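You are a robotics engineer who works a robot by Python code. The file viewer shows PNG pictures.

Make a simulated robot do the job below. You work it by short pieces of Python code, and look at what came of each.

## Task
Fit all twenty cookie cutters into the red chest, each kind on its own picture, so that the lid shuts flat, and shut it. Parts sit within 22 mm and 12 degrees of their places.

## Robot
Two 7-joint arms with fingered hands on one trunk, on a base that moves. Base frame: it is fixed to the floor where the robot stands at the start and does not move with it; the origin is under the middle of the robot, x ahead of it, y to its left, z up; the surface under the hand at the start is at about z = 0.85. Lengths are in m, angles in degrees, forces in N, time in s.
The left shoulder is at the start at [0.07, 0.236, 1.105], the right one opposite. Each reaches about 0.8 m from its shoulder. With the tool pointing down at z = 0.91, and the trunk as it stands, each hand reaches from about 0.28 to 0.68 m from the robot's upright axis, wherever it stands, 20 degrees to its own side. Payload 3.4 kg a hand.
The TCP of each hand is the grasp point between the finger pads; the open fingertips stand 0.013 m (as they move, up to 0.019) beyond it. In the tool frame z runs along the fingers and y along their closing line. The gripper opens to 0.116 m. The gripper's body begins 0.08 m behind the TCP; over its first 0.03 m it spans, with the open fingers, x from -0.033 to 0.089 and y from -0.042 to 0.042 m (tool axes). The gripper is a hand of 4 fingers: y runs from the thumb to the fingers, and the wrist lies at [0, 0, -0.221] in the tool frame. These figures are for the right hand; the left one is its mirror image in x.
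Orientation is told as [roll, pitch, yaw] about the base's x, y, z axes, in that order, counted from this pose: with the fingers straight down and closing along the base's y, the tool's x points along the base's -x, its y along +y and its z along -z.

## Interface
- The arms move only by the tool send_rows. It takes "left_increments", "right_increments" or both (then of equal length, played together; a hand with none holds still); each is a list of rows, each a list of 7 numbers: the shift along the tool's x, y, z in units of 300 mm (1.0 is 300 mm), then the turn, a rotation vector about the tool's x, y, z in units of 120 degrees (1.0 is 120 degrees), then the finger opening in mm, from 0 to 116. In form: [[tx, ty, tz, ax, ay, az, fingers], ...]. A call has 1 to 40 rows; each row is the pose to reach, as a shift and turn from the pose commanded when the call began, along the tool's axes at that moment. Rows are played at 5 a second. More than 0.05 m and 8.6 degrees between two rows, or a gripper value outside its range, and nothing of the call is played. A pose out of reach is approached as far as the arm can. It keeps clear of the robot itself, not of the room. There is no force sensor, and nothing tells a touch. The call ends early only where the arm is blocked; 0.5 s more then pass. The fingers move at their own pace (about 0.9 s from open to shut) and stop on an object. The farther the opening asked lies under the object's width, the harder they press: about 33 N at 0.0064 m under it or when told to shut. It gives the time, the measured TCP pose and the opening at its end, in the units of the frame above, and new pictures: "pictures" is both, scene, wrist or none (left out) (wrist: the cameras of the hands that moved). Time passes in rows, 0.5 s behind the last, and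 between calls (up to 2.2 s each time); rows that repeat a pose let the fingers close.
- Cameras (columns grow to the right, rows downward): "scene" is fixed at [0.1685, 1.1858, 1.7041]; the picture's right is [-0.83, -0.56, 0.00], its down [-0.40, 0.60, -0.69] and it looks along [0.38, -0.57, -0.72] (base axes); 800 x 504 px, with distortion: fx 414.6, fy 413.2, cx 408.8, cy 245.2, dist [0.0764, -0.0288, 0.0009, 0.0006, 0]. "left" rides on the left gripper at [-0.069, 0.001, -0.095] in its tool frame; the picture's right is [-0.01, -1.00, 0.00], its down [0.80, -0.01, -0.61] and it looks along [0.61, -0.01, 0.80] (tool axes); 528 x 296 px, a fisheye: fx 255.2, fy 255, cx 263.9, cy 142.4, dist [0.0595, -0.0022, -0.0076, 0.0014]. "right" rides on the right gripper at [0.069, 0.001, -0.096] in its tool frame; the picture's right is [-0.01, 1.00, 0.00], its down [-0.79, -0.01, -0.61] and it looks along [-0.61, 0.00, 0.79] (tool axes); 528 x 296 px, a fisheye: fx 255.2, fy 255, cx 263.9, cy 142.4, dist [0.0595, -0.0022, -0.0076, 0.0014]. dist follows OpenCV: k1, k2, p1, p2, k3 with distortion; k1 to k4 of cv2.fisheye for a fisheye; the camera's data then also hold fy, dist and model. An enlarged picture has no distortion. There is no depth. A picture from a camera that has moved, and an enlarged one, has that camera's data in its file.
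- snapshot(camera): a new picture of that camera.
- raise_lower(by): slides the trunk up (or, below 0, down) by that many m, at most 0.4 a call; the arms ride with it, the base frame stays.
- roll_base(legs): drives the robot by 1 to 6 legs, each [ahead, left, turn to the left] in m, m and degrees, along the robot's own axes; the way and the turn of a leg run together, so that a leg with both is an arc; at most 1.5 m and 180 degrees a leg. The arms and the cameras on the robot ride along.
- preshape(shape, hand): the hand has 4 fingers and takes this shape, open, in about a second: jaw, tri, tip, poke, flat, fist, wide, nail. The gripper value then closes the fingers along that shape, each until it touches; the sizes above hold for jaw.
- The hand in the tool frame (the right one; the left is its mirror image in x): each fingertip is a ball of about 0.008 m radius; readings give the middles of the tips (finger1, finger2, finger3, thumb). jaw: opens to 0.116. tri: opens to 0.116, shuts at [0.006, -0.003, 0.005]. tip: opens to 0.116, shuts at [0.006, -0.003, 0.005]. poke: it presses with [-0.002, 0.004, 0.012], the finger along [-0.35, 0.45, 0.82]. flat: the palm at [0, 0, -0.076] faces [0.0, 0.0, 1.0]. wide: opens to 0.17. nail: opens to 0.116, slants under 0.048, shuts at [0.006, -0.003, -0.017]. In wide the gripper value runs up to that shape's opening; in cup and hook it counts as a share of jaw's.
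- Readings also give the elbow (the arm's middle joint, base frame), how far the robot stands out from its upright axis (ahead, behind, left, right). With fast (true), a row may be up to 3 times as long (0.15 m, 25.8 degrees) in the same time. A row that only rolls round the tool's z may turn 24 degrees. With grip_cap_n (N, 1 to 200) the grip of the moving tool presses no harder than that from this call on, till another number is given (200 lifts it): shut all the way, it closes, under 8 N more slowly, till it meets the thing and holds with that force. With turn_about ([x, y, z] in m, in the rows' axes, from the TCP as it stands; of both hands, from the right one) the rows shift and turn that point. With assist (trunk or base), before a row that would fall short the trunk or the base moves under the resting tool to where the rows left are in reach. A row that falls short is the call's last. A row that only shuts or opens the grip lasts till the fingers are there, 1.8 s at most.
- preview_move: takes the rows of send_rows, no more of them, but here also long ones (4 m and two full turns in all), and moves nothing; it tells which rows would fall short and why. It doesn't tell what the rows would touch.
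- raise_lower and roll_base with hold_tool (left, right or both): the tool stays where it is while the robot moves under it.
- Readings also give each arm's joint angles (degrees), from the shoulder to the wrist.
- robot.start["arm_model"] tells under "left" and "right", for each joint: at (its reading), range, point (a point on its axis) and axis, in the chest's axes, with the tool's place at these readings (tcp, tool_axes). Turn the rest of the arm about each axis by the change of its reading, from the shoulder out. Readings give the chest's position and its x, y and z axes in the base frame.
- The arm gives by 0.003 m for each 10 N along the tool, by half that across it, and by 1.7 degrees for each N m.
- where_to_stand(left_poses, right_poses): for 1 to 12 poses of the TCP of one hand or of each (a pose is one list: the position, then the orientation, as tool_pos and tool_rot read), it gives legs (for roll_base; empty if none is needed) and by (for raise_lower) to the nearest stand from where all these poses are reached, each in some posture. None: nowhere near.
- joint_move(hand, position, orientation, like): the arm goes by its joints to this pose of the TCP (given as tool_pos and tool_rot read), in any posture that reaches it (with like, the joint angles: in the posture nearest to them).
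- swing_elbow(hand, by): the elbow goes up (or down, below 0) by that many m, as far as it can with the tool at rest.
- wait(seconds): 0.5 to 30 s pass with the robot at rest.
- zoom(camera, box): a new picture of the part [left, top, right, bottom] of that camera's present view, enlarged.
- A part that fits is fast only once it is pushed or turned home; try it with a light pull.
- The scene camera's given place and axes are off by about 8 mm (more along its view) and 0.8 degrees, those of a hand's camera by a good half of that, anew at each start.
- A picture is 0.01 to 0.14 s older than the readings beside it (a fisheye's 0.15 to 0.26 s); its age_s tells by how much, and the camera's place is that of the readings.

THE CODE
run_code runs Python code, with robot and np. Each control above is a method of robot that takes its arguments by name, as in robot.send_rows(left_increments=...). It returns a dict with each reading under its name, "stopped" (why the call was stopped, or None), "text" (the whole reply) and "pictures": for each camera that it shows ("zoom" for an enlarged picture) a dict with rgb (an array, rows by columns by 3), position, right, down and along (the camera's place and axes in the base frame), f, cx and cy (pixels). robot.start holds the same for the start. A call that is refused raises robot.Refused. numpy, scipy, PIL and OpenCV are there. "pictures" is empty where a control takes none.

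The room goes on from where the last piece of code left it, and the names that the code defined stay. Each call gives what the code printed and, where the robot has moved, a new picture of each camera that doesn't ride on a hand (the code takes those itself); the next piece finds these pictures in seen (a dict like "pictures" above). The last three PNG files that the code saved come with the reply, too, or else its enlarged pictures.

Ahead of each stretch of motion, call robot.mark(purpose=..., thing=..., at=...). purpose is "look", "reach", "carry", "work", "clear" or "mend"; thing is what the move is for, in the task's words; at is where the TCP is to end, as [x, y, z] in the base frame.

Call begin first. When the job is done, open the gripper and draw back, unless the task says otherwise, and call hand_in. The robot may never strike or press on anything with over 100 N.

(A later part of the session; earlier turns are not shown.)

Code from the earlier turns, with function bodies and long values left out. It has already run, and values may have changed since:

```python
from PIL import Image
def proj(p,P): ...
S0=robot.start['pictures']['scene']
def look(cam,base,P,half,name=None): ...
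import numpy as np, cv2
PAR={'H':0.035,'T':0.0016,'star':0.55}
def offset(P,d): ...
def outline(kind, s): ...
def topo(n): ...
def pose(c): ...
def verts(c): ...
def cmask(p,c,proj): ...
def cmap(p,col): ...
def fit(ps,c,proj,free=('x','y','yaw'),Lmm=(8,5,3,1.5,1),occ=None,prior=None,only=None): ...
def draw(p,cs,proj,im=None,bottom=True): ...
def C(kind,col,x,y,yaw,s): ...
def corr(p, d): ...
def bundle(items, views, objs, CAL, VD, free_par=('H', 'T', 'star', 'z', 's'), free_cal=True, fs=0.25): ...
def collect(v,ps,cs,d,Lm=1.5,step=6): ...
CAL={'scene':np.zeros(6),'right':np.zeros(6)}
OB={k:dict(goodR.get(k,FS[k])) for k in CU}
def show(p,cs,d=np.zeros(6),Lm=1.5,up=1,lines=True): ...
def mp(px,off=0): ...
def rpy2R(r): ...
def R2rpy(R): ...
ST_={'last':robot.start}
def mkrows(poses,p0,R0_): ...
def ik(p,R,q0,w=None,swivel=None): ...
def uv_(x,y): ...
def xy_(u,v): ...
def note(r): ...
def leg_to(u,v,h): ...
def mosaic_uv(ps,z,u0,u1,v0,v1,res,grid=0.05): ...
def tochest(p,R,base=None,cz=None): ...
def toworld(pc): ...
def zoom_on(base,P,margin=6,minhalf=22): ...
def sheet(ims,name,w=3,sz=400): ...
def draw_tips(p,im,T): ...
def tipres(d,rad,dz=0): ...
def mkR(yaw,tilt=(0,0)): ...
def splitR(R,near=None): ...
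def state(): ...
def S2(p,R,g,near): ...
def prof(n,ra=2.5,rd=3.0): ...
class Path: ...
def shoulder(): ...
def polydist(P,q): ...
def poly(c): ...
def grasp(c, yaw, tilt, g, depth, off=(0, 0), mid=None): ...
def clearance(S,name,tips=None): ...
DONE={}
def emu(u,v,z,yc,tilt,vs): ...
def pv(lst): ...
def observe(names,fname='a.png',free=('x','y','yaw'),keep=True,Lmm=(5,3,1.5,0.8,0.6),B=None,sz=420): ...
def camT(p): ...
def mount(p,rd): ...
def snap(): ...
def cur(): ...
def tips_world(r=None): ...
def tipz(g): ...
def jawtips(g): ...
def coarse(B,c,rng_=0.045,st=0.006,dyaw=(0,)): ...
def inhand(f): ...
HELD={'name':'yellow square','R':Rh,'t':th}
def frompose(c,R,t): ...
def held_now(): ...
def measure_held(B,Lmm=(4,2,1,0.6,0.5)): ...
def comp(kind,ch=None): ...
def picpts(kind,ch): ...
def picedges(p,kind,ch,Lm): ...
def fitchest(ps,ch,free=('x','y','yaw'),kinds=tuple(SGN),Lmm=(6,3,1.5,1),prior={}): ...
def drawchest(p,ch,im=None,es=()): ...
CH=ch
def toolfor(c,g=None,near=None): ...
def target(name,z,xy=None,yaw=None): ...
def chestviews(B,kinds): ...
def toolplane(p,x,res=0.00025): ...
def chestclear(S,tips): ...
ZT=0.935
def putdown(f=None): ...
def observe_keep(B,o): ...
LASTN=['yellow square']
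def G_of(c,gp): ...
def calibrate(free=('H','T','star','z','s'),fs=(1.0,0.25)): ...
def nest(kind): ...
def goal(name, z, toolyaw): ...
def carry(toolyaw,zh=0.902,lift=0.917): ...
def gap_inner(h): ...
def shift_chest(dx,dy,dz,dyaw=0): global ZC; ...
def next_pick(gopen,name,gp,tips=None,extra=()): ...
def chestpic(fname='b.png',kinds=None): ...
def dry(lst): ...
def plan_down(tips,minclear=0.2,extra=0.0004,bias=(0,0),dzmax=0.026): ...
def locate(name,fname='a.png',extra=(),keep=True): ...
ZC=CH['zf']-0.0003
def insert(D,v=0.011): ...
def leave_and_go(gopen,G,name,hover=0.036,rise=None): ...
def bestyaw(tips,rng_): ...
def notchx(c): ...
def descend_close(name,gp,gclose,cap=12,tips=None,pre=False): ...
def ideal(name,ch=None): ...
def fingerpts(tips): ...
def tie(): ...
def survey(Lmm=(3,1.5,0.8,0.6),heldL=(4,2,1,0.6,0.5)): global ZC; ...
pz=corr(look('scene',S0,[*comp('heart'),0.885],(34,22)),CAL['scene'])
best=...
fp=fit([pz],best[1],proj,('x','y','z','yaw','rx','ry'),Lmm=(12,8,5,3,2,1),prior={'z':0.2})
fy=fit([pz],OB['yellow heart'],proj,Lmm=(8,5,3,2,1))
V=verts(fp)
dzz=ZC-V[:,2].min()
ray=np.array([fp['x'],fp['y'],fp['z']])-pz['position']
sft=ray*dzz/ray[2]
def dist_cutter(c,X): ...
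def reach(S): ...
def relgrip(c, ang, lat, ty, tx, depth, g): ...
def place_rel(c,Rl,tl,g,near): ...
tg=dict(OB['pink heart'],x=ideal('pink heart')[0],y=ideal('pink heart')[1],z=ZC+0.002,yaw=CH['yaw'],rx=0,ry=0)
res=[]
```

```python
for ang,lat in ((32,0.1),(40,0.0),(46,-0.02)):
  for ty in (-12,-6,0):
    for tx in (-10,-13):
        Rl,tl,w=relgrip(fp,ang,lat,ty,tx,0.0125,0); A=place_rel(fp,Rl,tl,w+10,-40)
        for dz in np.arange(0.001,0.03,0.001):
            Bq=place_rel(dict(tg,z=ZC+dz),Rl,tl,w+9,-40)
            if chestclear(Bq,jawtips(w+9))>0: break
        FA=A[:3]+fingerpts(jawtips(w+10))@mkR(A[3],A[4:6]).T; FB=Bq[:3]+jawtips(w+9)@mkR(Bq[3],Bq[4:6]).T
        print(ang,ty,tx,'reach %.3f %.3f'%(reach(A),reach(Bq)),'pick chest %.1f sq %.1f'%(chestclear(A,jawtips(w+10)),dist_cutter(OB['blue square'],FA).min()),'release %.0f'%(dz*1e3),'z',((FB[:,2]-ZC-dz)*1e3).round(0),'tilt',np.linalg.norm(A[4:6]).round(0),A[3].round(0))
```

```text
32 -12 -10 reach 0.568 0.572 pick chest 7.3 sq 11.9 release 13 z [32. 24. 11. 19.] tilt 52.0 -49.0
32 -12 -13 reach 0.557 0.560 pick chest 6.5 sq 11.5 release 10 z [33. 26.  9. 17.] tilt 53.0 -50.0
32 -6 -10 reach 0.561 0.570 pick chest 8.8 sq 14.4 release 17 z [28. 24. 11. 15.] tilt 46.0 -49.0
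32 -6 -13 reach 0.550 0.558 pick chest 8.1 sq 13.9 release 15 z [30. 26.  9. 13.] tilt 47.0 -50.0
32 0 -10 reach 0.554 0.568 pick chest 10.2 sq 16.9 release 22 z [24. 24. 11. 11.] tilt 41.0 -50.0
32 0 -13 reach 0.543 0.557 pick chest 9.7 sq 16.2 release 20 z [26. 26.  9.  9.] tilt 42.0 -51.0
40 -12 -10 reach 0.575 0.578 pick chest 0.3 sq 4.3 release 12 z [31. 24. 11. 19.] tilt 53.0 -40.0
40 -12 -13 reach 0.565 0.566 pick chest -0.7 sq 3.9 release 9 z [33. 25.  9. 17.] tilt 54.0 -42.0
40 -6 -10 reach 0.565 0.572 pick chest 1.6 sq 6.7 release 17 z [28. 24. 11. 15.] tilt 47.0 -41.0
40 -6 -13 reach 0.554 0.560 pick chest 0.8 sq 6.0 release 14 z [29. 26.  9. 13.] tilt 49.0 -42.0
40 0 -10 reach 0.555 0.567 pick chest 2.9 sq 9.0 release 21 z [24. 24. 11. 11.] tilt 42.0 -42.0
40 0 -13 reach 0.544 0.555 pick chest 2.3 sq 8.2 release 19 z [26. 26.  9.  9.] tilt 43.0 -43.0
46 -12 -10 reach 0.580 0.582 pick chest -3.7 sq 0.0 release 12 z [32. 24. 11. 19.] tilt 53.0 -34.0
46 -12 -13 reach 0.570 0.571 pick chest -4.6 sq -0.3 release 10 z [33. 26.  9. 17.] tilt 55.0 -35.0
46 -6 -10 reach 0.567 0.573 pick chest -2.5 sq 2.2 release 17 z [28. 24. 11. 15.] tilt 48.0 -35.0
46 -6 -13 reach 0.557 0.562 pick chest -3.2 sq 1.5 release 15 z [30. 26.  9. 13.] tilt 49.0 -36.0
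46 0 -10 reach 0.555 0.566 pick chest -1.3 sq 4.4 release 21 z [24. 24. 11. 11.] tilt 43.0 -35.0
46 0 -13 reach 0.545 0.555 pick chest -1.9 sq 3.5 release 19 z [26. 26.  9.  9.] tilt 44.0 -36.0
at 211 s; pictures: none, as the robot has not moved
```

```python
def contacts(c,ang,lat=0.,r=0.0075):
    # where balls at lateral lat+-19 mm touch, closing along direction ang (cutter frame)
    a=np.radians(ang); cd=np.array([np.cos(a),np.sin(a)]); l=np.array([-cd[1],cd[0]]); P=outline(c['kind'],c['s']); ts=np.linspace(-0.085,0.085,341); out=[]
    for q in (lat+0.019,lat-0.019):
        ins=[t for t in ts if polydist(P,q*l+t*cd)<r]; out.append((ins[0],ins[-1]) if ins else (np.nan,np.nan))
    return np.array(out),cd,l
def relgrip4(c,ang,lat,ty,tx,depth):
    K,cd,l=contacts(c,ang,lat); lo,hi=np.nanmin(K[:,0]),np.nanmax(K[:,1]); m=lat*l+cd*(lo+hi)/2
    Rl=mkR(ang-90,-ty*cd+tx*l); return Rl,np.r_[m,PAR['H']-depth]-Rl@[0,0,0.005],(hi-lo)*1e3-15
print(contacts(fp,0)[0]*1e3)
for ty in (0,6,12):
    for tx in (-8,-11,-14):
        Rl,tl,w=relgrip4(fp,0,0,ty,tx,0.013); A=place_rel(fp,Rl,tl,w+12,-70); Bq=place_rel(tg,Rl,tl,w+12,-70)
        FA=A[:3]+fingerpts(jawtips(w+12))@mkR(A[3],A[4:6]).T; FB=Bq[:3]+jawtips(w+12)@mkR(Bq[3],Bq[4:6]).T
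        print(ty,tx,'w%.0f reach %.3f %.3f'%(w,reach(A),reach(Bq)),'pick chest %.1f sq %.1f yel %.1f'%(chestclear(A,jawtips(w+12)),dist_cutter(OB['blue square'],FA).min(),dist_cutter(OB['yellow heart'],FA).min()),'own',dist_cutter(fp,FA).reshape(4,-1).min(1).round(0),'place %.1f'%chestclear(Bq,jawtips(w+12)),'z',((FB[:,2]-ZC-0.002)*1e3).round(0),'tilt',np.linalg.norm(A[4:6]).round(0),A[3].round(0))
```

```text
[[-19.5  32.5]
 [-19.5  32.5]]
0 -8 w37 reach 0.569 0.581 pick chest -0.8 sq 7.2 yel 11.2 own [5. 5. 4. 4.] place 11.2 z [21. 21. 12. 12.] tilt 36.0 -81.0
0 -11 w37 reach 0.558 0.571 pick chest -0.4 sq 7.5 yel 9.7 own [5. 5. 4. 4.] place 12.9 z [23. 23. 11. 11.] tilt 35.0 -82.0
0 -14 w37 reach 0.547 0.561 pick chest -0.3 sq 7.8 yel 8.2 own [5. 5. 4. 4.] place 12.7 z [24. 24.  9.  9.] tilt 35.0 -83.0
6 -8 w37 reach 0.576 0.593 pick chest 1.4 sq 10.4 yel 9.5 own [6. 5. 4. 4.] place 10.7 z [19. 23. 14. 10.] tilt 30.0 -80.0
6 -11 w37 reach 0.565 0.583 pick chest 1.6 sq 10.7 yel 8.0 own [5. 5. 4. 4.] place 12.2 z [21. 25. 13.  9.] tilt 29.0 -81.0
6 -14 w37 reach 0.554 0.573 pick chest 1.6 sq 10.7 yel 6.4 own [5. 4. 4. 3.] place 11.9 z [22. 26. 11.  7.] tilt 29.0 -82.0
12 -8 w37 reach 0.584 0.605 pick chest 3.3 sq 13.3 yel 7.8 own [6. 5. 4. 3.] place 10.4 z [17. 25. 16.  8.] tilt 24.0 -79.0
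12 -11 w37 reach 0.573 0.595 pick chest 3.3 sq 13.4 yel 6.3 own [5. 5. 4. 3.] place 11.6 z [19. 27. 15.  7.] tilt 23.0 -80.0
12 -14 w37 reach 0.562 0.586 pick chest 3.2 sq 13.3 yel 4.8 own [5. 4. 4. 3.] place 11.1 z [20. 28. 13.  5.] tilt 23.0 -81.0
at 211 s; pictures: none, as the robot has not moved
```

```python
robot.mark(purpose='mend',thing='pink heart cookie cutter',at=[fp['x'],fp['y'],0.89])
hg=held_now(); r=Path().grip(82).go(); print(r['right_fingertips'])
B=snap(); HELD['name']=None; o=observe(['green heart'],'a.png',B=B,keep=False,free=('x','y','z','yaw')); OB['green heart']=o['green heart']
Image.fromarray(cv2.resize(B['rgb'],None,fx=1.5,fy=1.5)).save('a.png')
```

```text
rows 1 step 0.000 0.0 reach 0.521..0.521 every row is in reach
t=211.5 stop None | tcp [0.7946, -0.2386, 0.878] [-0.2, -9.1, -70.6] gap 0.082 | q [98.8, 124.4, 75.5, 61.9, -81.8, -85.0, -93.4] | base uv [ 0.2119 -0.0678] 111.3 chest z 1.0986
   off mm [-0.4  0.7 -0. ] deg [ 0.    0.01 -0.05]
[[0.019, 0.0483, 0.0053], [-0.0184, 0.0484, 0.0054], [-0.0191, -0.049, 0.005], [0.019, -0.0487, 0.0061]]
  green heart    d=  0.3  -3.7   1.5 yaw   0.1 n 254 fr0.62 rms0.04
at 211 s; pictures: scene, a.png
```

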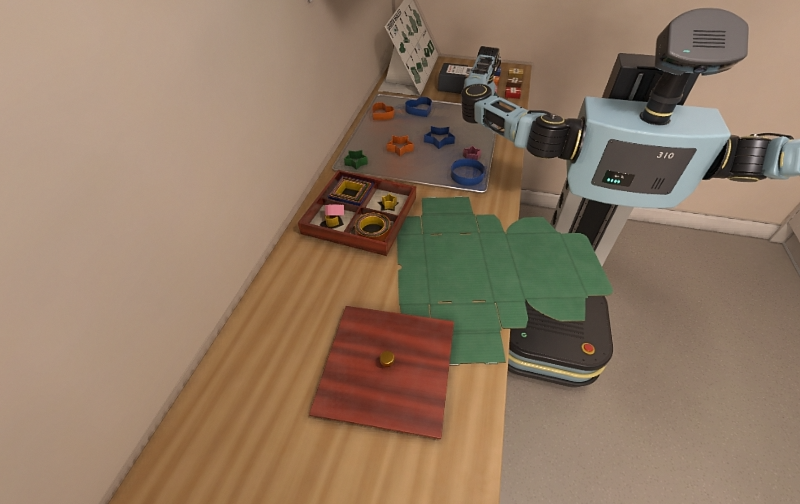

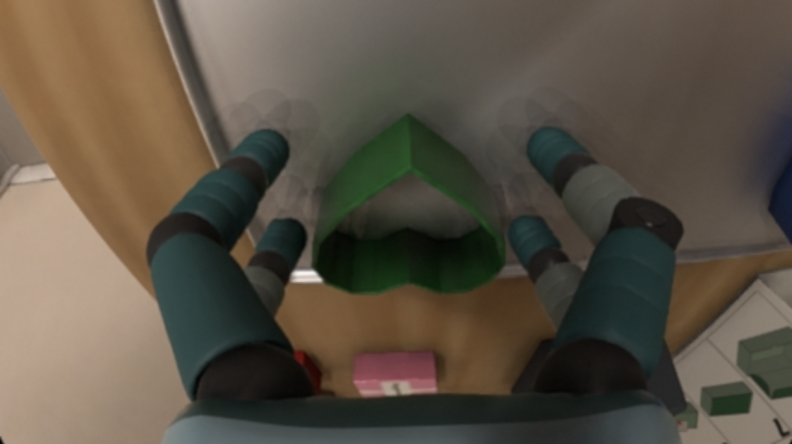

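```python
MG=dict(ang=0,lat=0.002,ty=3,tx=-13,depth=0.0135)
Rl,tl,w=relgrip4(fp,**MG); A=place_rel(fp,Rl,tl,w+14,-75); ax=pose(fp)[0][:,2]
Hv=A.copy(); Hv[:3]+=0.048*ax; Hi=Hv.copy(); Hi[2]=0.962; print(A,Hv,reach(Hv))
P=Path().z(0.94,v=0.024,rd=1.5).to(Hi,lap=1).z(Hv[2],lap=2,n=4).hold(1)
X=P.states(); print('min dist to pink',min(dist_cutter(fp,x[:3]+fingerpts(jawtips(x[6]))@mkR(x[3],x[4:6]).T).min() for x in X[-10:]))
P.go()
B=snap(); q=zoom_on(B,verts(fp),margin=12); qc=corr(q,CAL['right'])
f2=fit([qc],fp,proj,('x','y','z','yaw','rx','ry'),Lmm=(6,4,2,1,0.6),prior={'rx':.1,'ry':.1,'z':.1,'yaw':.1}); print(f2, 'lowest',verts(f2)[:,2].min())
Image.fromarray(np.hstack([show(q,[f2],CAL['right'],Lm=0.6),cv2.resize(drawchest(corr(B,CAL['right']),CH),(942,528))])).save('a.png')
```

```text
[  0.8661   0.5524   0.8952 -81.84    30.6983   7.9569  52.5   ] [  0.8831   0.5282   0.933  -81.84    30.6983   7.9569  52.5   ] 0.5576216079535904
min dist to pink 22.060012174704283
rows 28 step 0.041 2.3 reach 0.442..0.558 every row is in reach
t=218.0 stop None | tcp [0.8777, 0.5279, 0.9375] [-3.5, 31.6, -82.3] gap 0.0531 | q [114.3, 59.7, 89.2, 46.5, -81.3, -89.0, -4.2] | base uv [ 0.2119 -0.0678] 111.3 chest z 1.0997
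   off mm [-5.4 -0.3  4.5] deg [ 0.53  0.08 -0.08]
{'kind': 'heart', 'col': 'pink', 'x': 0.8509622563086593, 'y': 0.5611548126517899, 'z': 0.8802899778141124, 'yaw': 15.766270761248117, 's': 0.028277404196575182, 'n': 303, 'rms': 0.05775449918442324, 'frac': 0.7849740932642487, 'rx': 31.694602680081307, 'ry': 22.464515573005485} lowest 0.8611187367885236
at 218 s; pictures: scene, a.png
```

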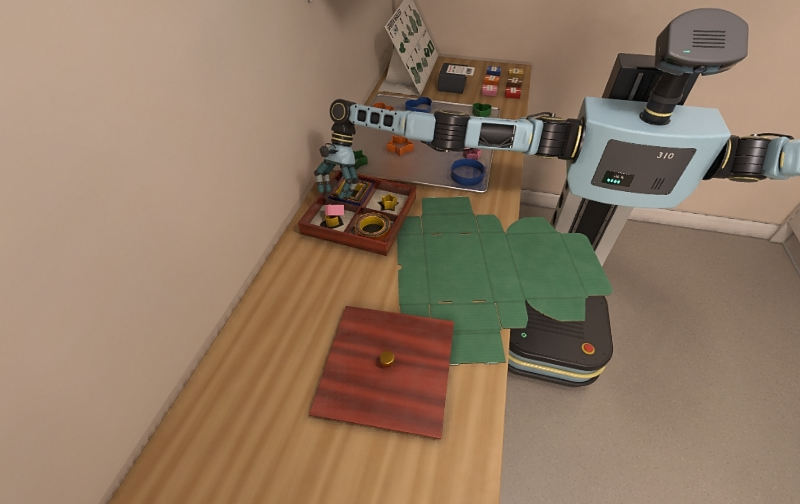

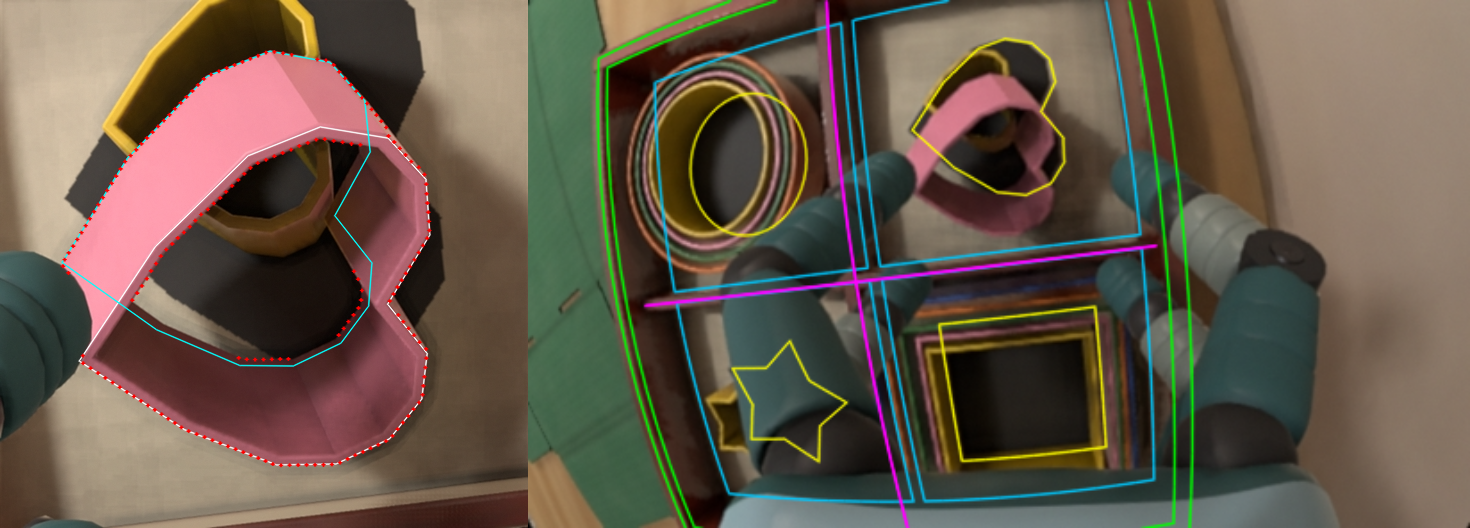

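```python
ps=chestviews(B,['heart']); ch,es=fitchest(ps,CH,('x','y','yaw','zf'),kinds=['heart'],Lmm=(6,4,2,1),prior={'x':.1,'y':.1,'yaw':.5,'zf':.3}); d=np.array([ch[k]-CH[k] for k in('x','y','zf')]); print(d*1e3,ch['yaw'],ch['n'],ch['rms'])
if ch['n']>50: shift_chest(*d)
del DONE['pink heart']; OB['pink heart']=f2
Rl,tl,w=relgrip4(f2,**MG); A=place_rel(f2,Rl,tl,w+14,-80); ax=pose(f2)[0][:,2]; FA=A[:3]+fingerpts(jawtips(w+14))@mkR(A[3],A[4:6]).T
print('chest %.1f'%chestclear(A,jawtips(w+14)),'own',dist_cutter(f2,FA).reshape(4,-1).min(1).round(1),'yel %.1f'%dist_cutter(OB['yellow heart'],FA).min(),reach(A))
A1=A.copy(); A1[:3]+=0.036*ax
Path().to(A1,n=2,ra=0.5,rd=1.5).to(A,v=0.01,ra=1.5).hold(1).go()
B=snap(); q=zoom_on(B,verts(f2),margin=25); qc=corr(q,CAL['right'])
f3=fit([qc],f2,proj,('x','y','z','yaw','rx','ry'),Lmm=(4,2,1,0.6),prior={'rx':.1,'ry':.1,'z':.1,'yaw':.1}); print(f3)
print('own',dist_cutter(f3,tips_world()).round(1),'height on wall',((tips_world()-pose(f3)[1])@pose(f3)[0][:,2]*1e3).round(1))
Image.fromarray(np.hstack([show(q,[f3],CAL['right'],Lm=0.6),cv2.resize(B['rgb'],(942,528))])).save('a.png')
```

```text
[-1.5858 -0.9093  1.0176] 15.99151903353685 87 0.08677855519624456
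chest 7.4 own [6.2 5.5 4.5 6.7] yel 10.7 0.5494062852472976
rows 9 step 0.010 2.7 reach 0.549..0.552 every row is in reach
t=219.9 stop None | tcp [0.8642, 0.5523, 0.8987] [-1.9, 33.3, -78.8] gap 0.0531 | q [111.5, 58.4, 99.2, 48.2, -83.7, -82.9, -8.8] | base uv [ 0.2119 -0.0678] 111.3 chest z 1.0969
   off mm [ 1.7 -1.4  1.7] deg [-0.1   0.02  0.05]
{'kind': 'heart', 'col': 'pink', 'x': 0.8513533986204116, 'y': 0.5616380429492388, 'z': 0.8792463688964732, 'yaw': 16.11652454881326, 's': 0.028277404196575182, 'n': 281, 'rms': 0.07013082050930679, 'frac': 0.8977635782747604, 'rx': 31.481538877506903, 'ry': 22.830710918953283}
own [6.  5.6 5.2 7.9] height on wall [27.5 28.1 13.4 10.5]
at 220 s; pictures: scene, a.png
```

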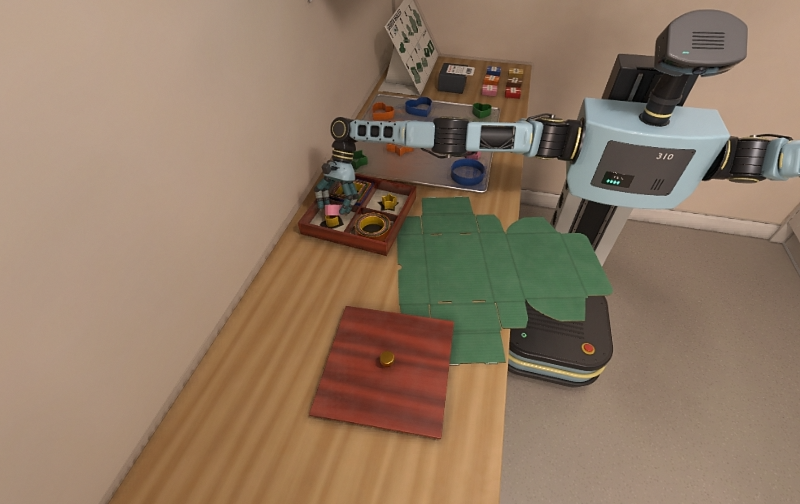

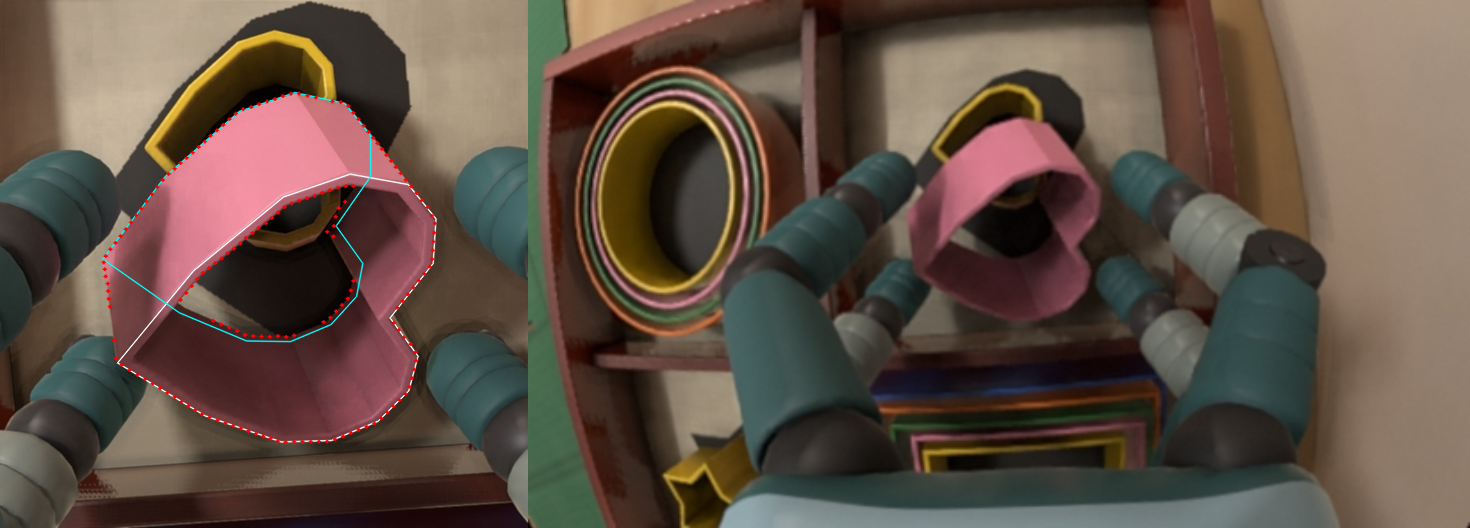

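```python
OB['pink heart']=f3; S=state(); A=S.copy(); A[:3]-=0.0038*pose(f3)[0][:,2]; print(chestclear(A,jawtips(53)))
r=Path().to(A,n=1).hold(1).grip(31).hold(2).go(grip_cap_n=10); print(r['right_fingertips'])
B=snap(); HELD['name']='pink heart'; HELD['R'],HELD['t']=inhand(f3); h,p=measure_held(B,Lmm=(6,4,2,1,0.6))
print('own',dist_cutter(h,tips_world()).round(1),'height on wall',((tips_world()-pose(h)[1])@pose(h)[0][:,2]*1e3).round(1))
Image.fromarray(np.hstack([show(p,[h],CAL['right'],Lm=0.6),cv2.resize(B['rgb'],(942,528))])).save('a.png')
```

```text
6.642548806637554
rows 5 step 0.004 0.0 reach 0.549..0.549 every row is in reach
t=222.0 stop None | tcp [0.8622, 0.5534, 0.8952] [-2.0, 33.3, -78.8] gap 0.0357 | q [110.9, 58.3, 100.1, 48.2, -83.7, -82.4, -8.8] | base uv [ 0.2119 -0.0678] 111.3 chest z 1.0969
   off mm [-0.3 -0.6 -0.2] deg [ 0.   -0.07  0.05]
[[0.0192, 0.0249, 0.0036], [-0.0187, 0.0253, 0.004], [-0.0187, -0.0257, 0.0048], [0.0189, -0.025, 0.0038]]
  held shift mm [-0.1 -0.5  0.2] yaw -2.1 tilt 35.2 18.3 n295 fr0.78 rms0.07
own [ 0.1 -0.3 -2.9 -1.1] height on wall [17.2 20.3 12.   9.7]
at 222 s; pictures: scene, a.png
```

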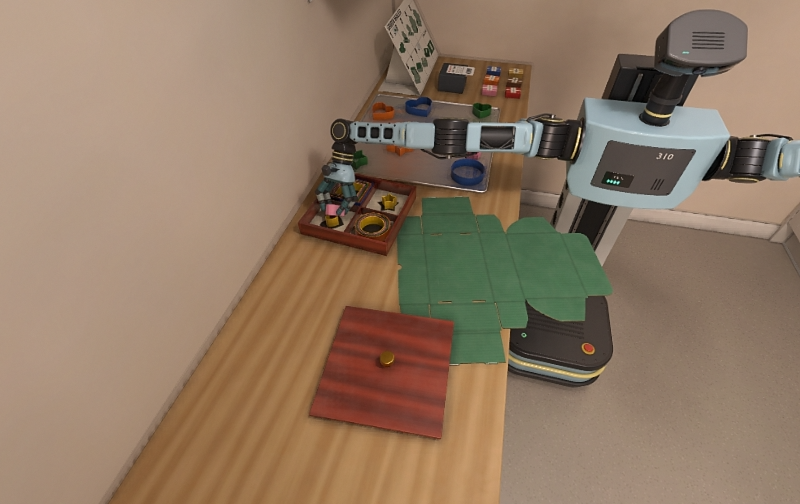

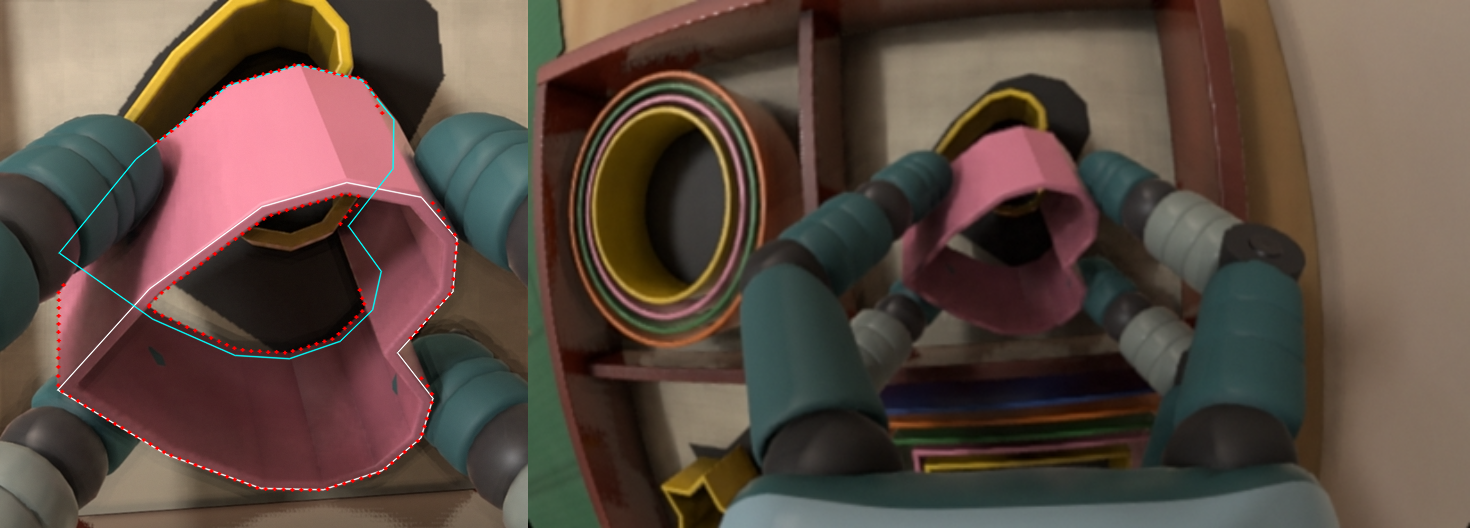

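```python
def lean_goal(g,ty,lim=0.568,maxtilt=7):
    # let the held cutter lean a little if the wrist would be out of reach
    for t in np.arange(0,maxtilt+.01,0.5):
        o=np.array([g['x'],g['y']])-shoulder()[:2]; o/=np.linalg.norm(o); gg=dict(g,rx=t*o[1],ry=-t*o[0]); sh=np.radians(t)*PAR['H']/2
        gg['x']+=sh*o[0]; gg['y']+=sh*o[1]; S=toolfor(gg,near=ty)
        if reach(S)<=lim: break
    return S,t
g=dict(OB['pink heart'],x=ideal('pink heart')[0],y=ideal('pink heart')[1],z=0.905,yaw=CH['yaw'],rx=0,ry=0)
Hv,t=lean_goal(g,-75,0.571); print(Hv,t,reach(Hv))
P=Path().z(state()[2]+0.042,v=0.015,rd=1.5).to(Hv,lap=1,v=0.015,w=6).hold(1)
print('lowest',[round(verts(frompose(g,mkR(x[3],x[4:6])@HELD['R'],x[:3]+mkR(x[3],x[4:6])@HELD['t']))[:,2].min(),3) for x in P.states()])
P.go(); h=survey(Lmm=(5,3,1.5,0.8,0.6))
```

```text
[  0.8587   0.5799   0.9244 -74.2026   0.8245 -13.2016  31.    ] 5.0 0.5695224047796137
lowest [0.863, 0.873, 0.885, 0.898, 0.902, 0.902, 0.902, 0.902, 0.902, 0.903, 0.904, 0.903, 0.903, 0.903]
rows 14 step 0.013 5.7 reach 0.549..0.570 every row is in reach
t=225.0 stop None | tcp [0.8575, 0.5817, 0.9242] [13.2, -2.4, -74.5] gap 0.0355 | q [95.7, 47.8, 82.9, 33.4, -95.2, -82.5, 14.5] | base uv [ 0.2119 -0.0678] 111.3 chest z 1.0969
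   off mm [-1.2  1.8 -0.2] deg [-0.02  0.43 -0.15]
  held shift mm [ 0.2 -0.1 -0.2] yaw 0.2 tilt 3.6 -4.2 n291 fr0.77 rms0.06
  chest d [1.2 0.4 0.4] yaw 15.99 n98 rms0.13
  inner yellow heart moved [-4.3  3.1  0. ] yaw -1.6 n135 fr0.72 rms0.14 off ideal [-4.4  2.7] 
  held off ideal [-0.6  2.6] yaw 0.3 above floor 43.8 gap to inner 1.1 ZC 0.8608
at 225 s; pictures: scene, a.png
```

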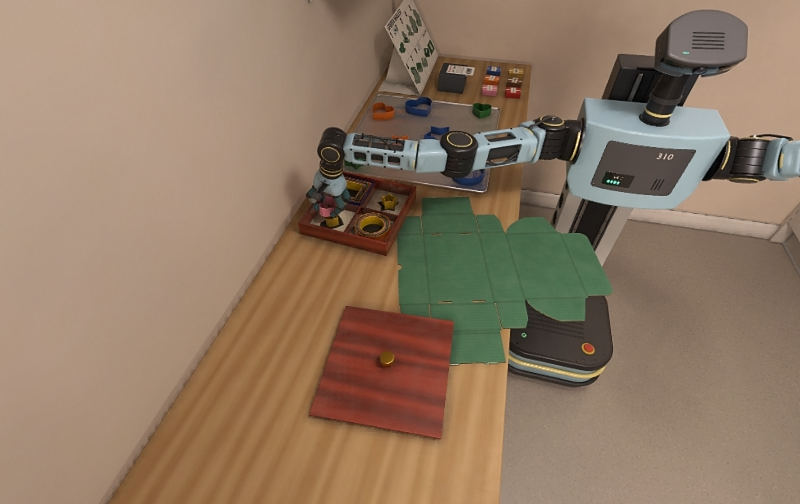

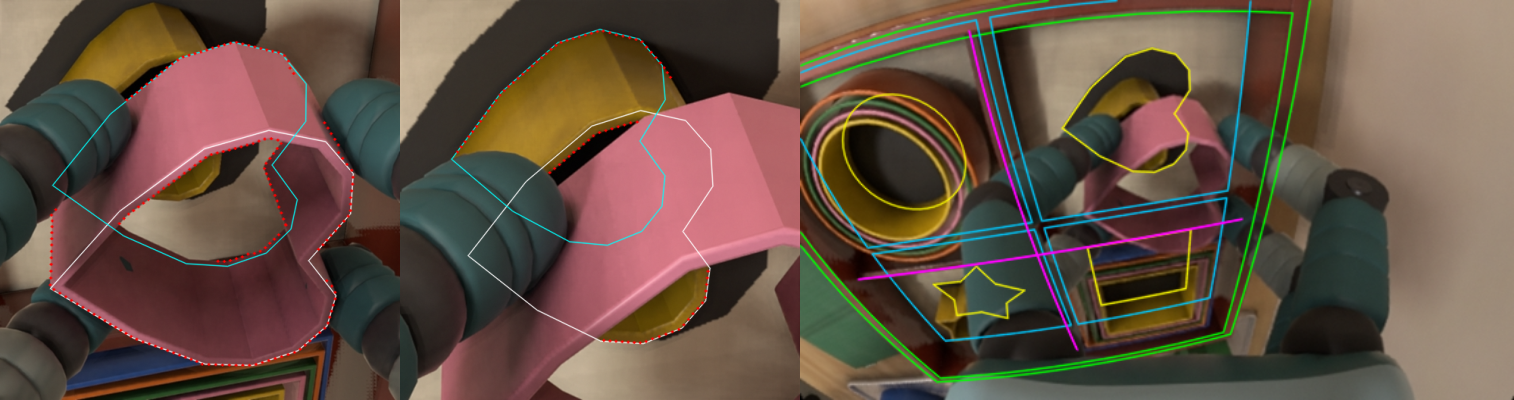

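```python
y_=OB['yellow heart']; e=np.array([y_['x'],y_['y']])-ideal('yellow heart'); base_=ideal('pink heart')
def hg(xy,z): return dict(h,x=xy[0],y=xy[1],z=z,yaw=CH['yaw']-0.3)
g1=hg(base_+e,ZC+0.037); g2=hg(base_+0.42*e,ZC+0.0032)
def gap3(g,inner):
    R,t=pose(g); Pi=offset(outline(g['kind'],g['s']),-PAR['T']); V=verts(inner); n=len(V)//4; out=[]
    for q in np.vstack([V[:n],V[2*n:3*n],(V[:n]+V[2*n:3*n])/2]):
        L=R.T@(q-t)
        if -0.004<L[2]<0.034: out.append(-polydist(Pi,L[:2]))
    return round(min(out+[0.099])*1e3,1)
print([gap3(hg(base_+e*(1-0.58*t),ZC+0.037-0.0338*t),y_) for t in np.linspace(0,1,6)],gap_inner(g1),gap_inner(g2))
A1=toolfor(g1); D=toolfor(g2); print(chestclear(D,jawtips(52)),((D[:3]+jawtips(52)@mkR(D[3],D[4:6]).T)[:,2]-ZC)*1e3)
Path().to(A1,n=2,ra=0.5,rd=1.5).to(D,v=0.01,ra=1.5,rd=2).hold(1).go(); h=survey()
```

```text
[99.0, 4.1, 3.8, 2.9, 2.6, 1.7] 4.307162586030274 1.7119319753079683
10.874202416503714 [24.7671 26.3321 11.0975  9.5326]
rows 9 step 0.008 0.4 reach 0.566..0.569 every row is in reach
t=226.9 stop None | tcp [0.8548, 0.5786, 0.8858] [13.2, -2.4, -75.0] gap 0.0355 | q [90.6, 45.6, 89.5, 37.7, -95.6, -78.0, 13.4] | base uv [ 0.2119 -0.0678] 111.3 chest z 1.0976
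   off mm [-2.2 -1.7  2.2] deg [ 0.11 -0.   -0.05]
  held shift mm [ 0.1 -0.1 -0.1] yaw -0.1 tilt 3.3 -4.3 n199 fr0.52 rms0.06
  chest d [-1.1 -1.6 -1.2] yaw 16.04 n66 rms0.07
  inner yellow heart moved [-1.8 -1.4 -0.1] yaw -1.3 n32 fr0.60 rms0.05 off ideal [-6.1  1.3] NOT USED
  held off ideal [-2.9 -1.6] yaw -0.3 above floor 5.4 gap to inner 1.3 ZC 0.8608
at 227 s; pictures: scene, a.png
```

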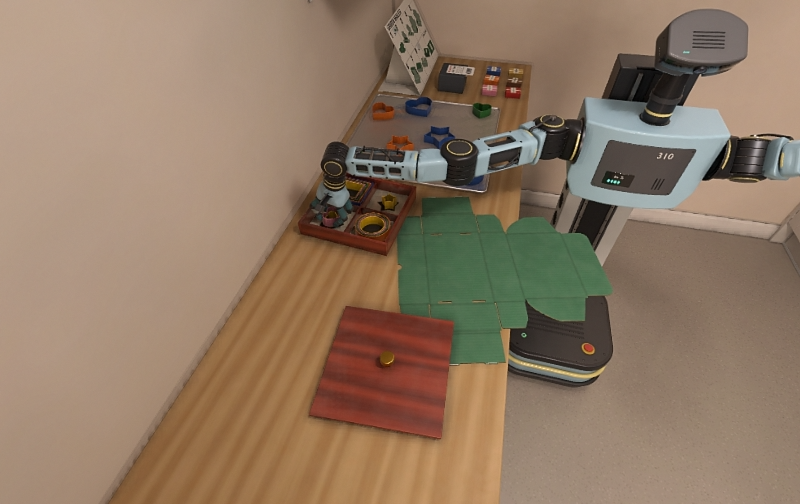

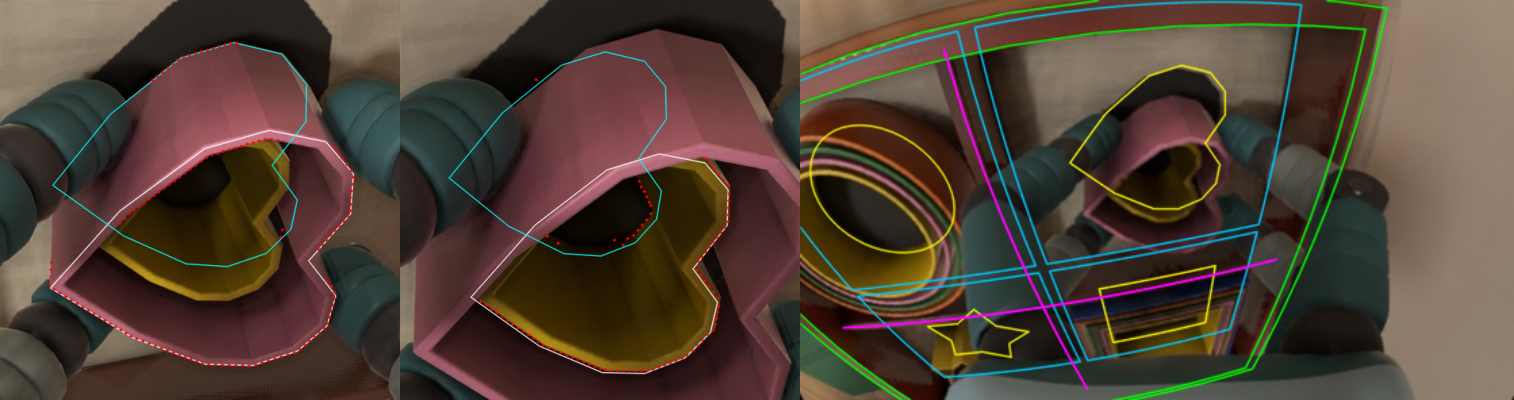

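```python
def release(g):
    name=HELD['name']; LASTN[0]=name; S=state()
    robot.mark(purpose='clear',thing=name+' cookie cutter',at=[float(S[0]),float(S[1]),float(max(ZT,S[2]+0.025))])
    h=held_now(); r=Path().grip(g).go(); B=snap(); HELD['name']=None; DONE[name]=True
    c=dict(h,z=ZC,rx=0,ry=0); q=zoom_on(B,verts(c),margin=14); qc=corr(q,CAL['right'])
    f=fit([qc],c,proj,('x','y','z','yaw'),Lmm=(5,3,1.5,0.8,0.6),prior={'z':.5}); good=f['frac']>0.25 and abs(f['z']-ZC)<0.004
    OB[name]=dict(f if good else c,z=ZC); cl=dist_cutter(f if good else c,tips_world())
    print('  released',name,'z %.1f fr%.2f'%((f['z']-ZC)*1e3,f['frac']),'off ideal',((np.array([f['x'],f['y']])-ideal(name))*1e3).round(1),'finger gaps',cl.round(1))
    Image.fromarray(np.hstack([cv2.resize(show(q,[f],CAL['right'],Lm=0.6),(400,400)),cv2.resize(B['rgb'],(714,400))])).save('c.png')
    return good and cl.min()>0.2
def leave_and_go(G,name,hover=0.036,rise=None):
    S=state(); up=max(ZT,S[2]+0.025) if rise is None else rise
    P=Path().z(up,v=0.02,rd=1.5); Hv=G.copy(); Hv[2]=up; P.to(Hv,lap=1); P.z(G[2]+hover,lap=3,n=3).hold(1)
    robot.mark(purpose='reach',thing=name+' cookie cutter',at=G[:3].tolist()); P.go()
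def next_pick(name,gp,extra=(),G=None):
    G=G_of(OB[name],gp) if G is None else G; clearance(G,name); leave_and_go(G,name); chestpic(); return locate(name,extra=extra)
ok=release(56); print(ok)
```

```text
rows 1 step 0.000 0.0 reach 0.565..0.565 every row is in reach
t=228.0 stop None | tcp [0.8557, 0.5785, 0.8849] [13.2, -2.7, -75.0] gap 0.0553 | q [90.5, 45.8, 89.5, 37.2, -95.6, -78.1, 13.7] | base uv [ 0.2119 -0.0678] 111.3 chest z 1.0976
   off mm [-0.1  0.8 -1. ] deg [-0.01 -0.11 -0.13]
  released pink heart z 0.3 fr0.68 off ideal [-2.8 -1.4] finger gaps [10.   8.   5.2  6.9]
True
at 228 s; pictures: scene, c.png
```

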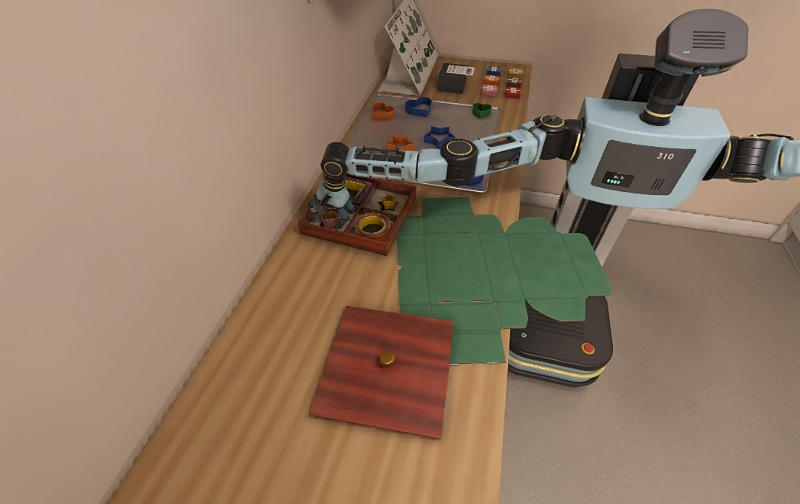

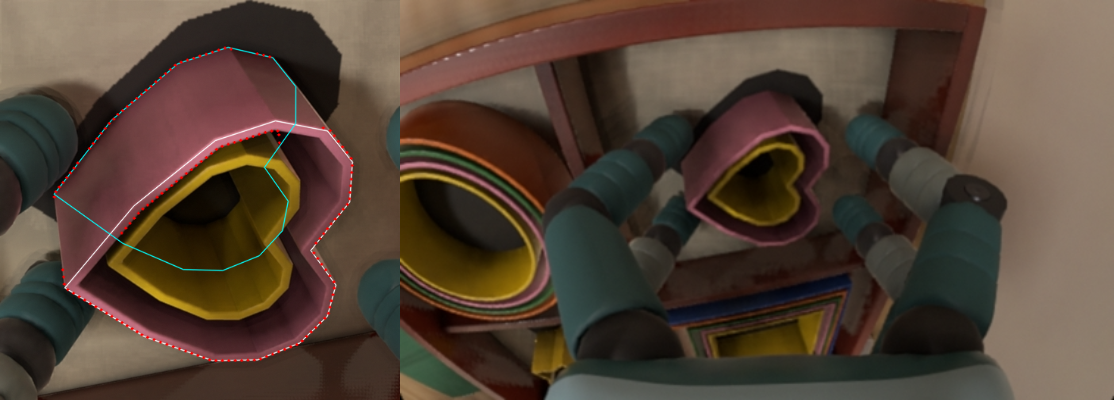

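```python
c=OB['green heart']; GP=dict(dyaw=0,tilt=9,g=84,depth=0.0102,off=(-0.019+0.22*c['s'],0))
G=G_of(c,GP); leave_and_go(G,'green heart',rise=0.94); chestpic(); f=locate('green heart',keep=False)
```

```text
rows 27 step 0.042 0.8 reach 0.383..0.568 every row is in reach
t=234.4 stop None | tcp [0.7961, -0.2413, 0.9142] [0.0, -8.6, -70.6] gap 0.081 | q [101.4, 127.7, 62.3, 59.4, -74.0, -93.6, -91.7] | base uv [ 0.2119 -0.0678] 111.3 chest z 1.1009
   off mm [ 1.4  0.5 -1.2] deg [-0.32  0.36  0.18]
  green heart    d=  1.7   1.4   1.6 yaw  -0.1 n 257 fr0.60 rms0.05
at 234 s; pictures: scene, b.png, a.png
```

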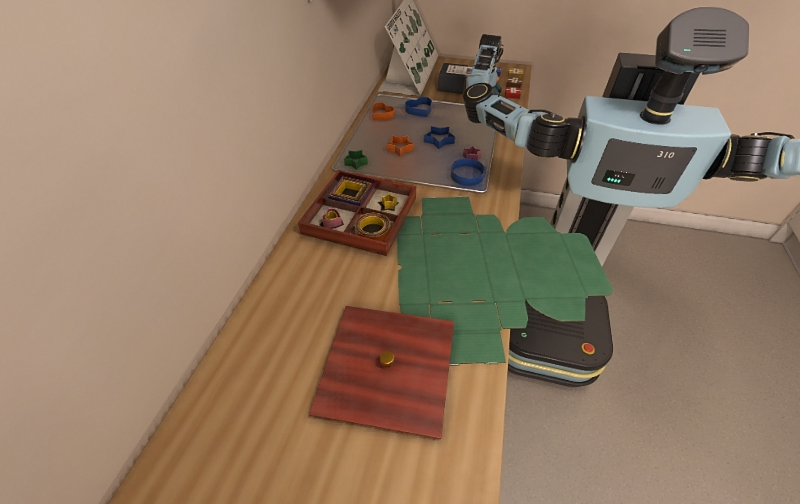

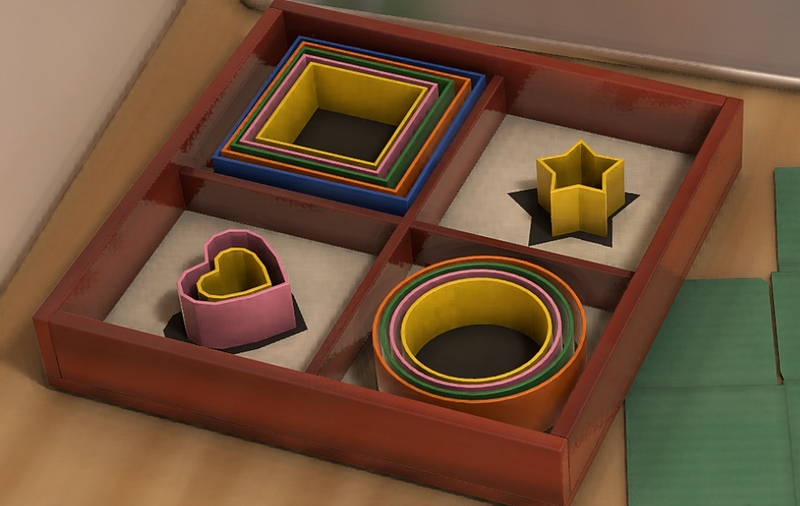

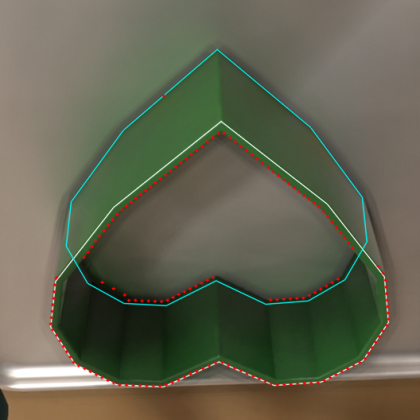

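```python
h=descend_close('green heart',GP,66,cap=12)
assert h['frac']>0.3 and abs(h['rx'])+abs(h['ry'])<4 and ST_['last']['right_finger_gap']>0.06
carry(CH['yaw']); h=survey(); D=plan_down(jawtips(80),minclear=0.5)
```

```text
own [22.4, 4.9, 4.9, 22.4] other (143.1, 'blue heart') depth [13.2  7.2  7.2 13.2]
rows 8 step 0.009 0.1 reach 0.523..0.526 every row is in reach
t=237.4 stop None | tcp [0.7959, -0.2399, 0.879] [-0.5, -9.2, -69.9] gap 0.0683 | q [106.0, 126.5, 62.4, 61.2, -74.5, -88.8, -92.8] | base uv [ 0.2119 -0.0678] 111.3 chest z 1.1009
   off mm [-0.5  0.5 -0.5] deg [ 0.44 -0.33  0.33]
  tips [[0.0192, 0.0411, 0.0051], [-0.0195, 0.0427, 0.0041], [-0.0187, -0.0433, 0.0048], [0.0193, -0.0416, 0.004]]
  held shift mm [-0.7 -2.  -0.9] yaw 0.3 tilt 0.0 -0.2 n238 fr0.59 rms0.04
  in hand [-8.5529 -0.4506 25.7356]
rows 28 step 0.041 4.3 reach 0.384..0.563 every row is in reach
t=244.2 stop None | tcp [0.8358, 0.572, 0.9307] [-0.6, -9.3, 15.6] gap 0.0678 | q [100.2, 42.5, 87.2, 43.3, -100.2, -83.5, -80.2] | base uv [ 0.2119 -0.0678] 111.3 chest z 1.0968
   off mm [-4.2 -0.7  4.7] deg [ 0.05  0.12 -0.11]
  held shift mm [ 1.7  0.7 -0.1] yaw -0.2 tilt 0.1 -0.6 n205 fr0.51 rms0.04
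  chest d [1.5 0.3 0. ] yaw 16.03 n147 rms0.11
  inner pink heart moved [-0.2  0.6  0. ] yaw 0.1 n160 fr0.86 rms0.05 off ideal [-3.1 -0.8] 
  held off ideal [-5.5 -0.6] yaw -0.6 above floor 43.8 gap to inner 1.9 ZC 0.8610
  release 2.4 mm above floor, finger clearance 0.6, gap to inner 4.0 move [  3.5  -0.  -41.3   0.2  -0.1   0.6]
at 244 s; pictures: scene, a.png
```

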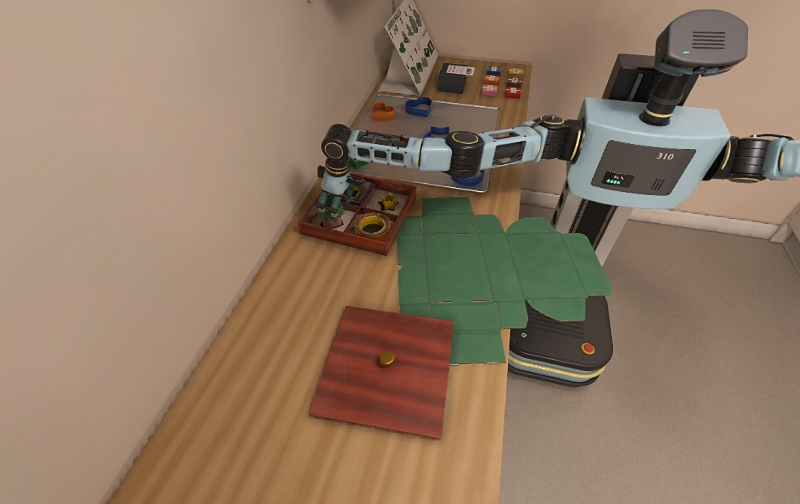

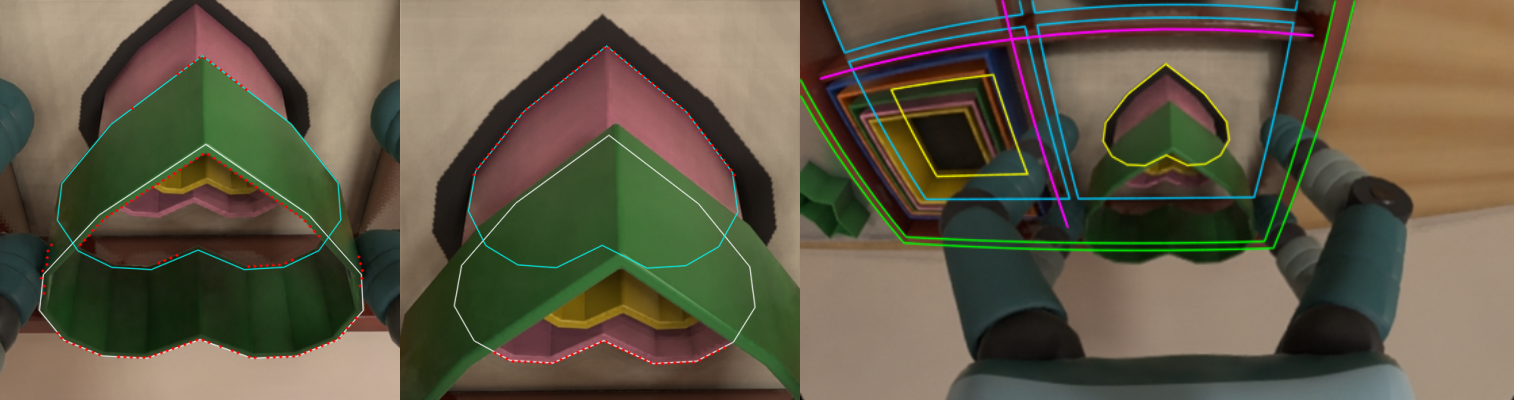

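```python
D=plan_down(jawtips(81),minclear=0.3); insert(D); h=survey()
assert h['z']-ZC<0.012 and gap_inner(h)>0
ok=release(81); print(ok)
```

```text
release 2.9 mm above floor, finger clearance 0.4, gap to inner 4.0 move [  3.5  -0.  -40.8   0.2  -0.1   0.6]
rows 8 step 0.010 0.5 reach 0.558..0.562 every row is in reach
t=246.1 stop None | tcp [0.8402, 0.5726, 0.8876] [-0.9, -8.7, 15.6] gap 0.0678 | q [94.3, 44.6, 91.7, 40.8, -97.9, -80.7, -79.2] | base uv [ 0.2119 -0.0678] 111.3 chest z 1.0968
   off mm [ 0.5 -0.2 -0.6] deg [-0.33 -0.33 -0.09]
  held shift mm [-0.9 -0.3  0.4] yaw 0.1 tilt -0.3 0.6 n182 fr0.45 rms0.06
  chest d [ 0.4 -1.1 -0.5] yaw 16.01 n90 rms0.08
  inner pink heart moved [ 0.6 -0.1  0. ] yaw -0.0 n67 fr0.55 rms0.01 off ideal [-2.4 -0.9] 
  held off ideal [-2.7 -0.6] yaw -0.7 above floor 4.1 gap to inner 4.0 ZC 0.8606
rows 1 step 0.000 0.0 reach 0.561..0.561 every row is in reach
t=247.4 stop None | tcp [0.84, 0.5727, 0.8876] [-0.9, -8.7, 15.6] gap 0.0809 | q [94.3, 44.6, 91.7, 40.8, -97.9, -80.7, -79.2] | base uv [ 0.2119 -0.0678] 111.3 chest z 1.0968
   off mm [-0.5  0.5 -1. ] deg [ 0.06 -0.04 -0.  ]
  released green heart z 2.7 fr0.49 off ideal [-2.2  0. ] finger gaps [23.6  0.5 -0.8 24.1]
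False
at 247 s; pictures: scene, a.png, c.png
```

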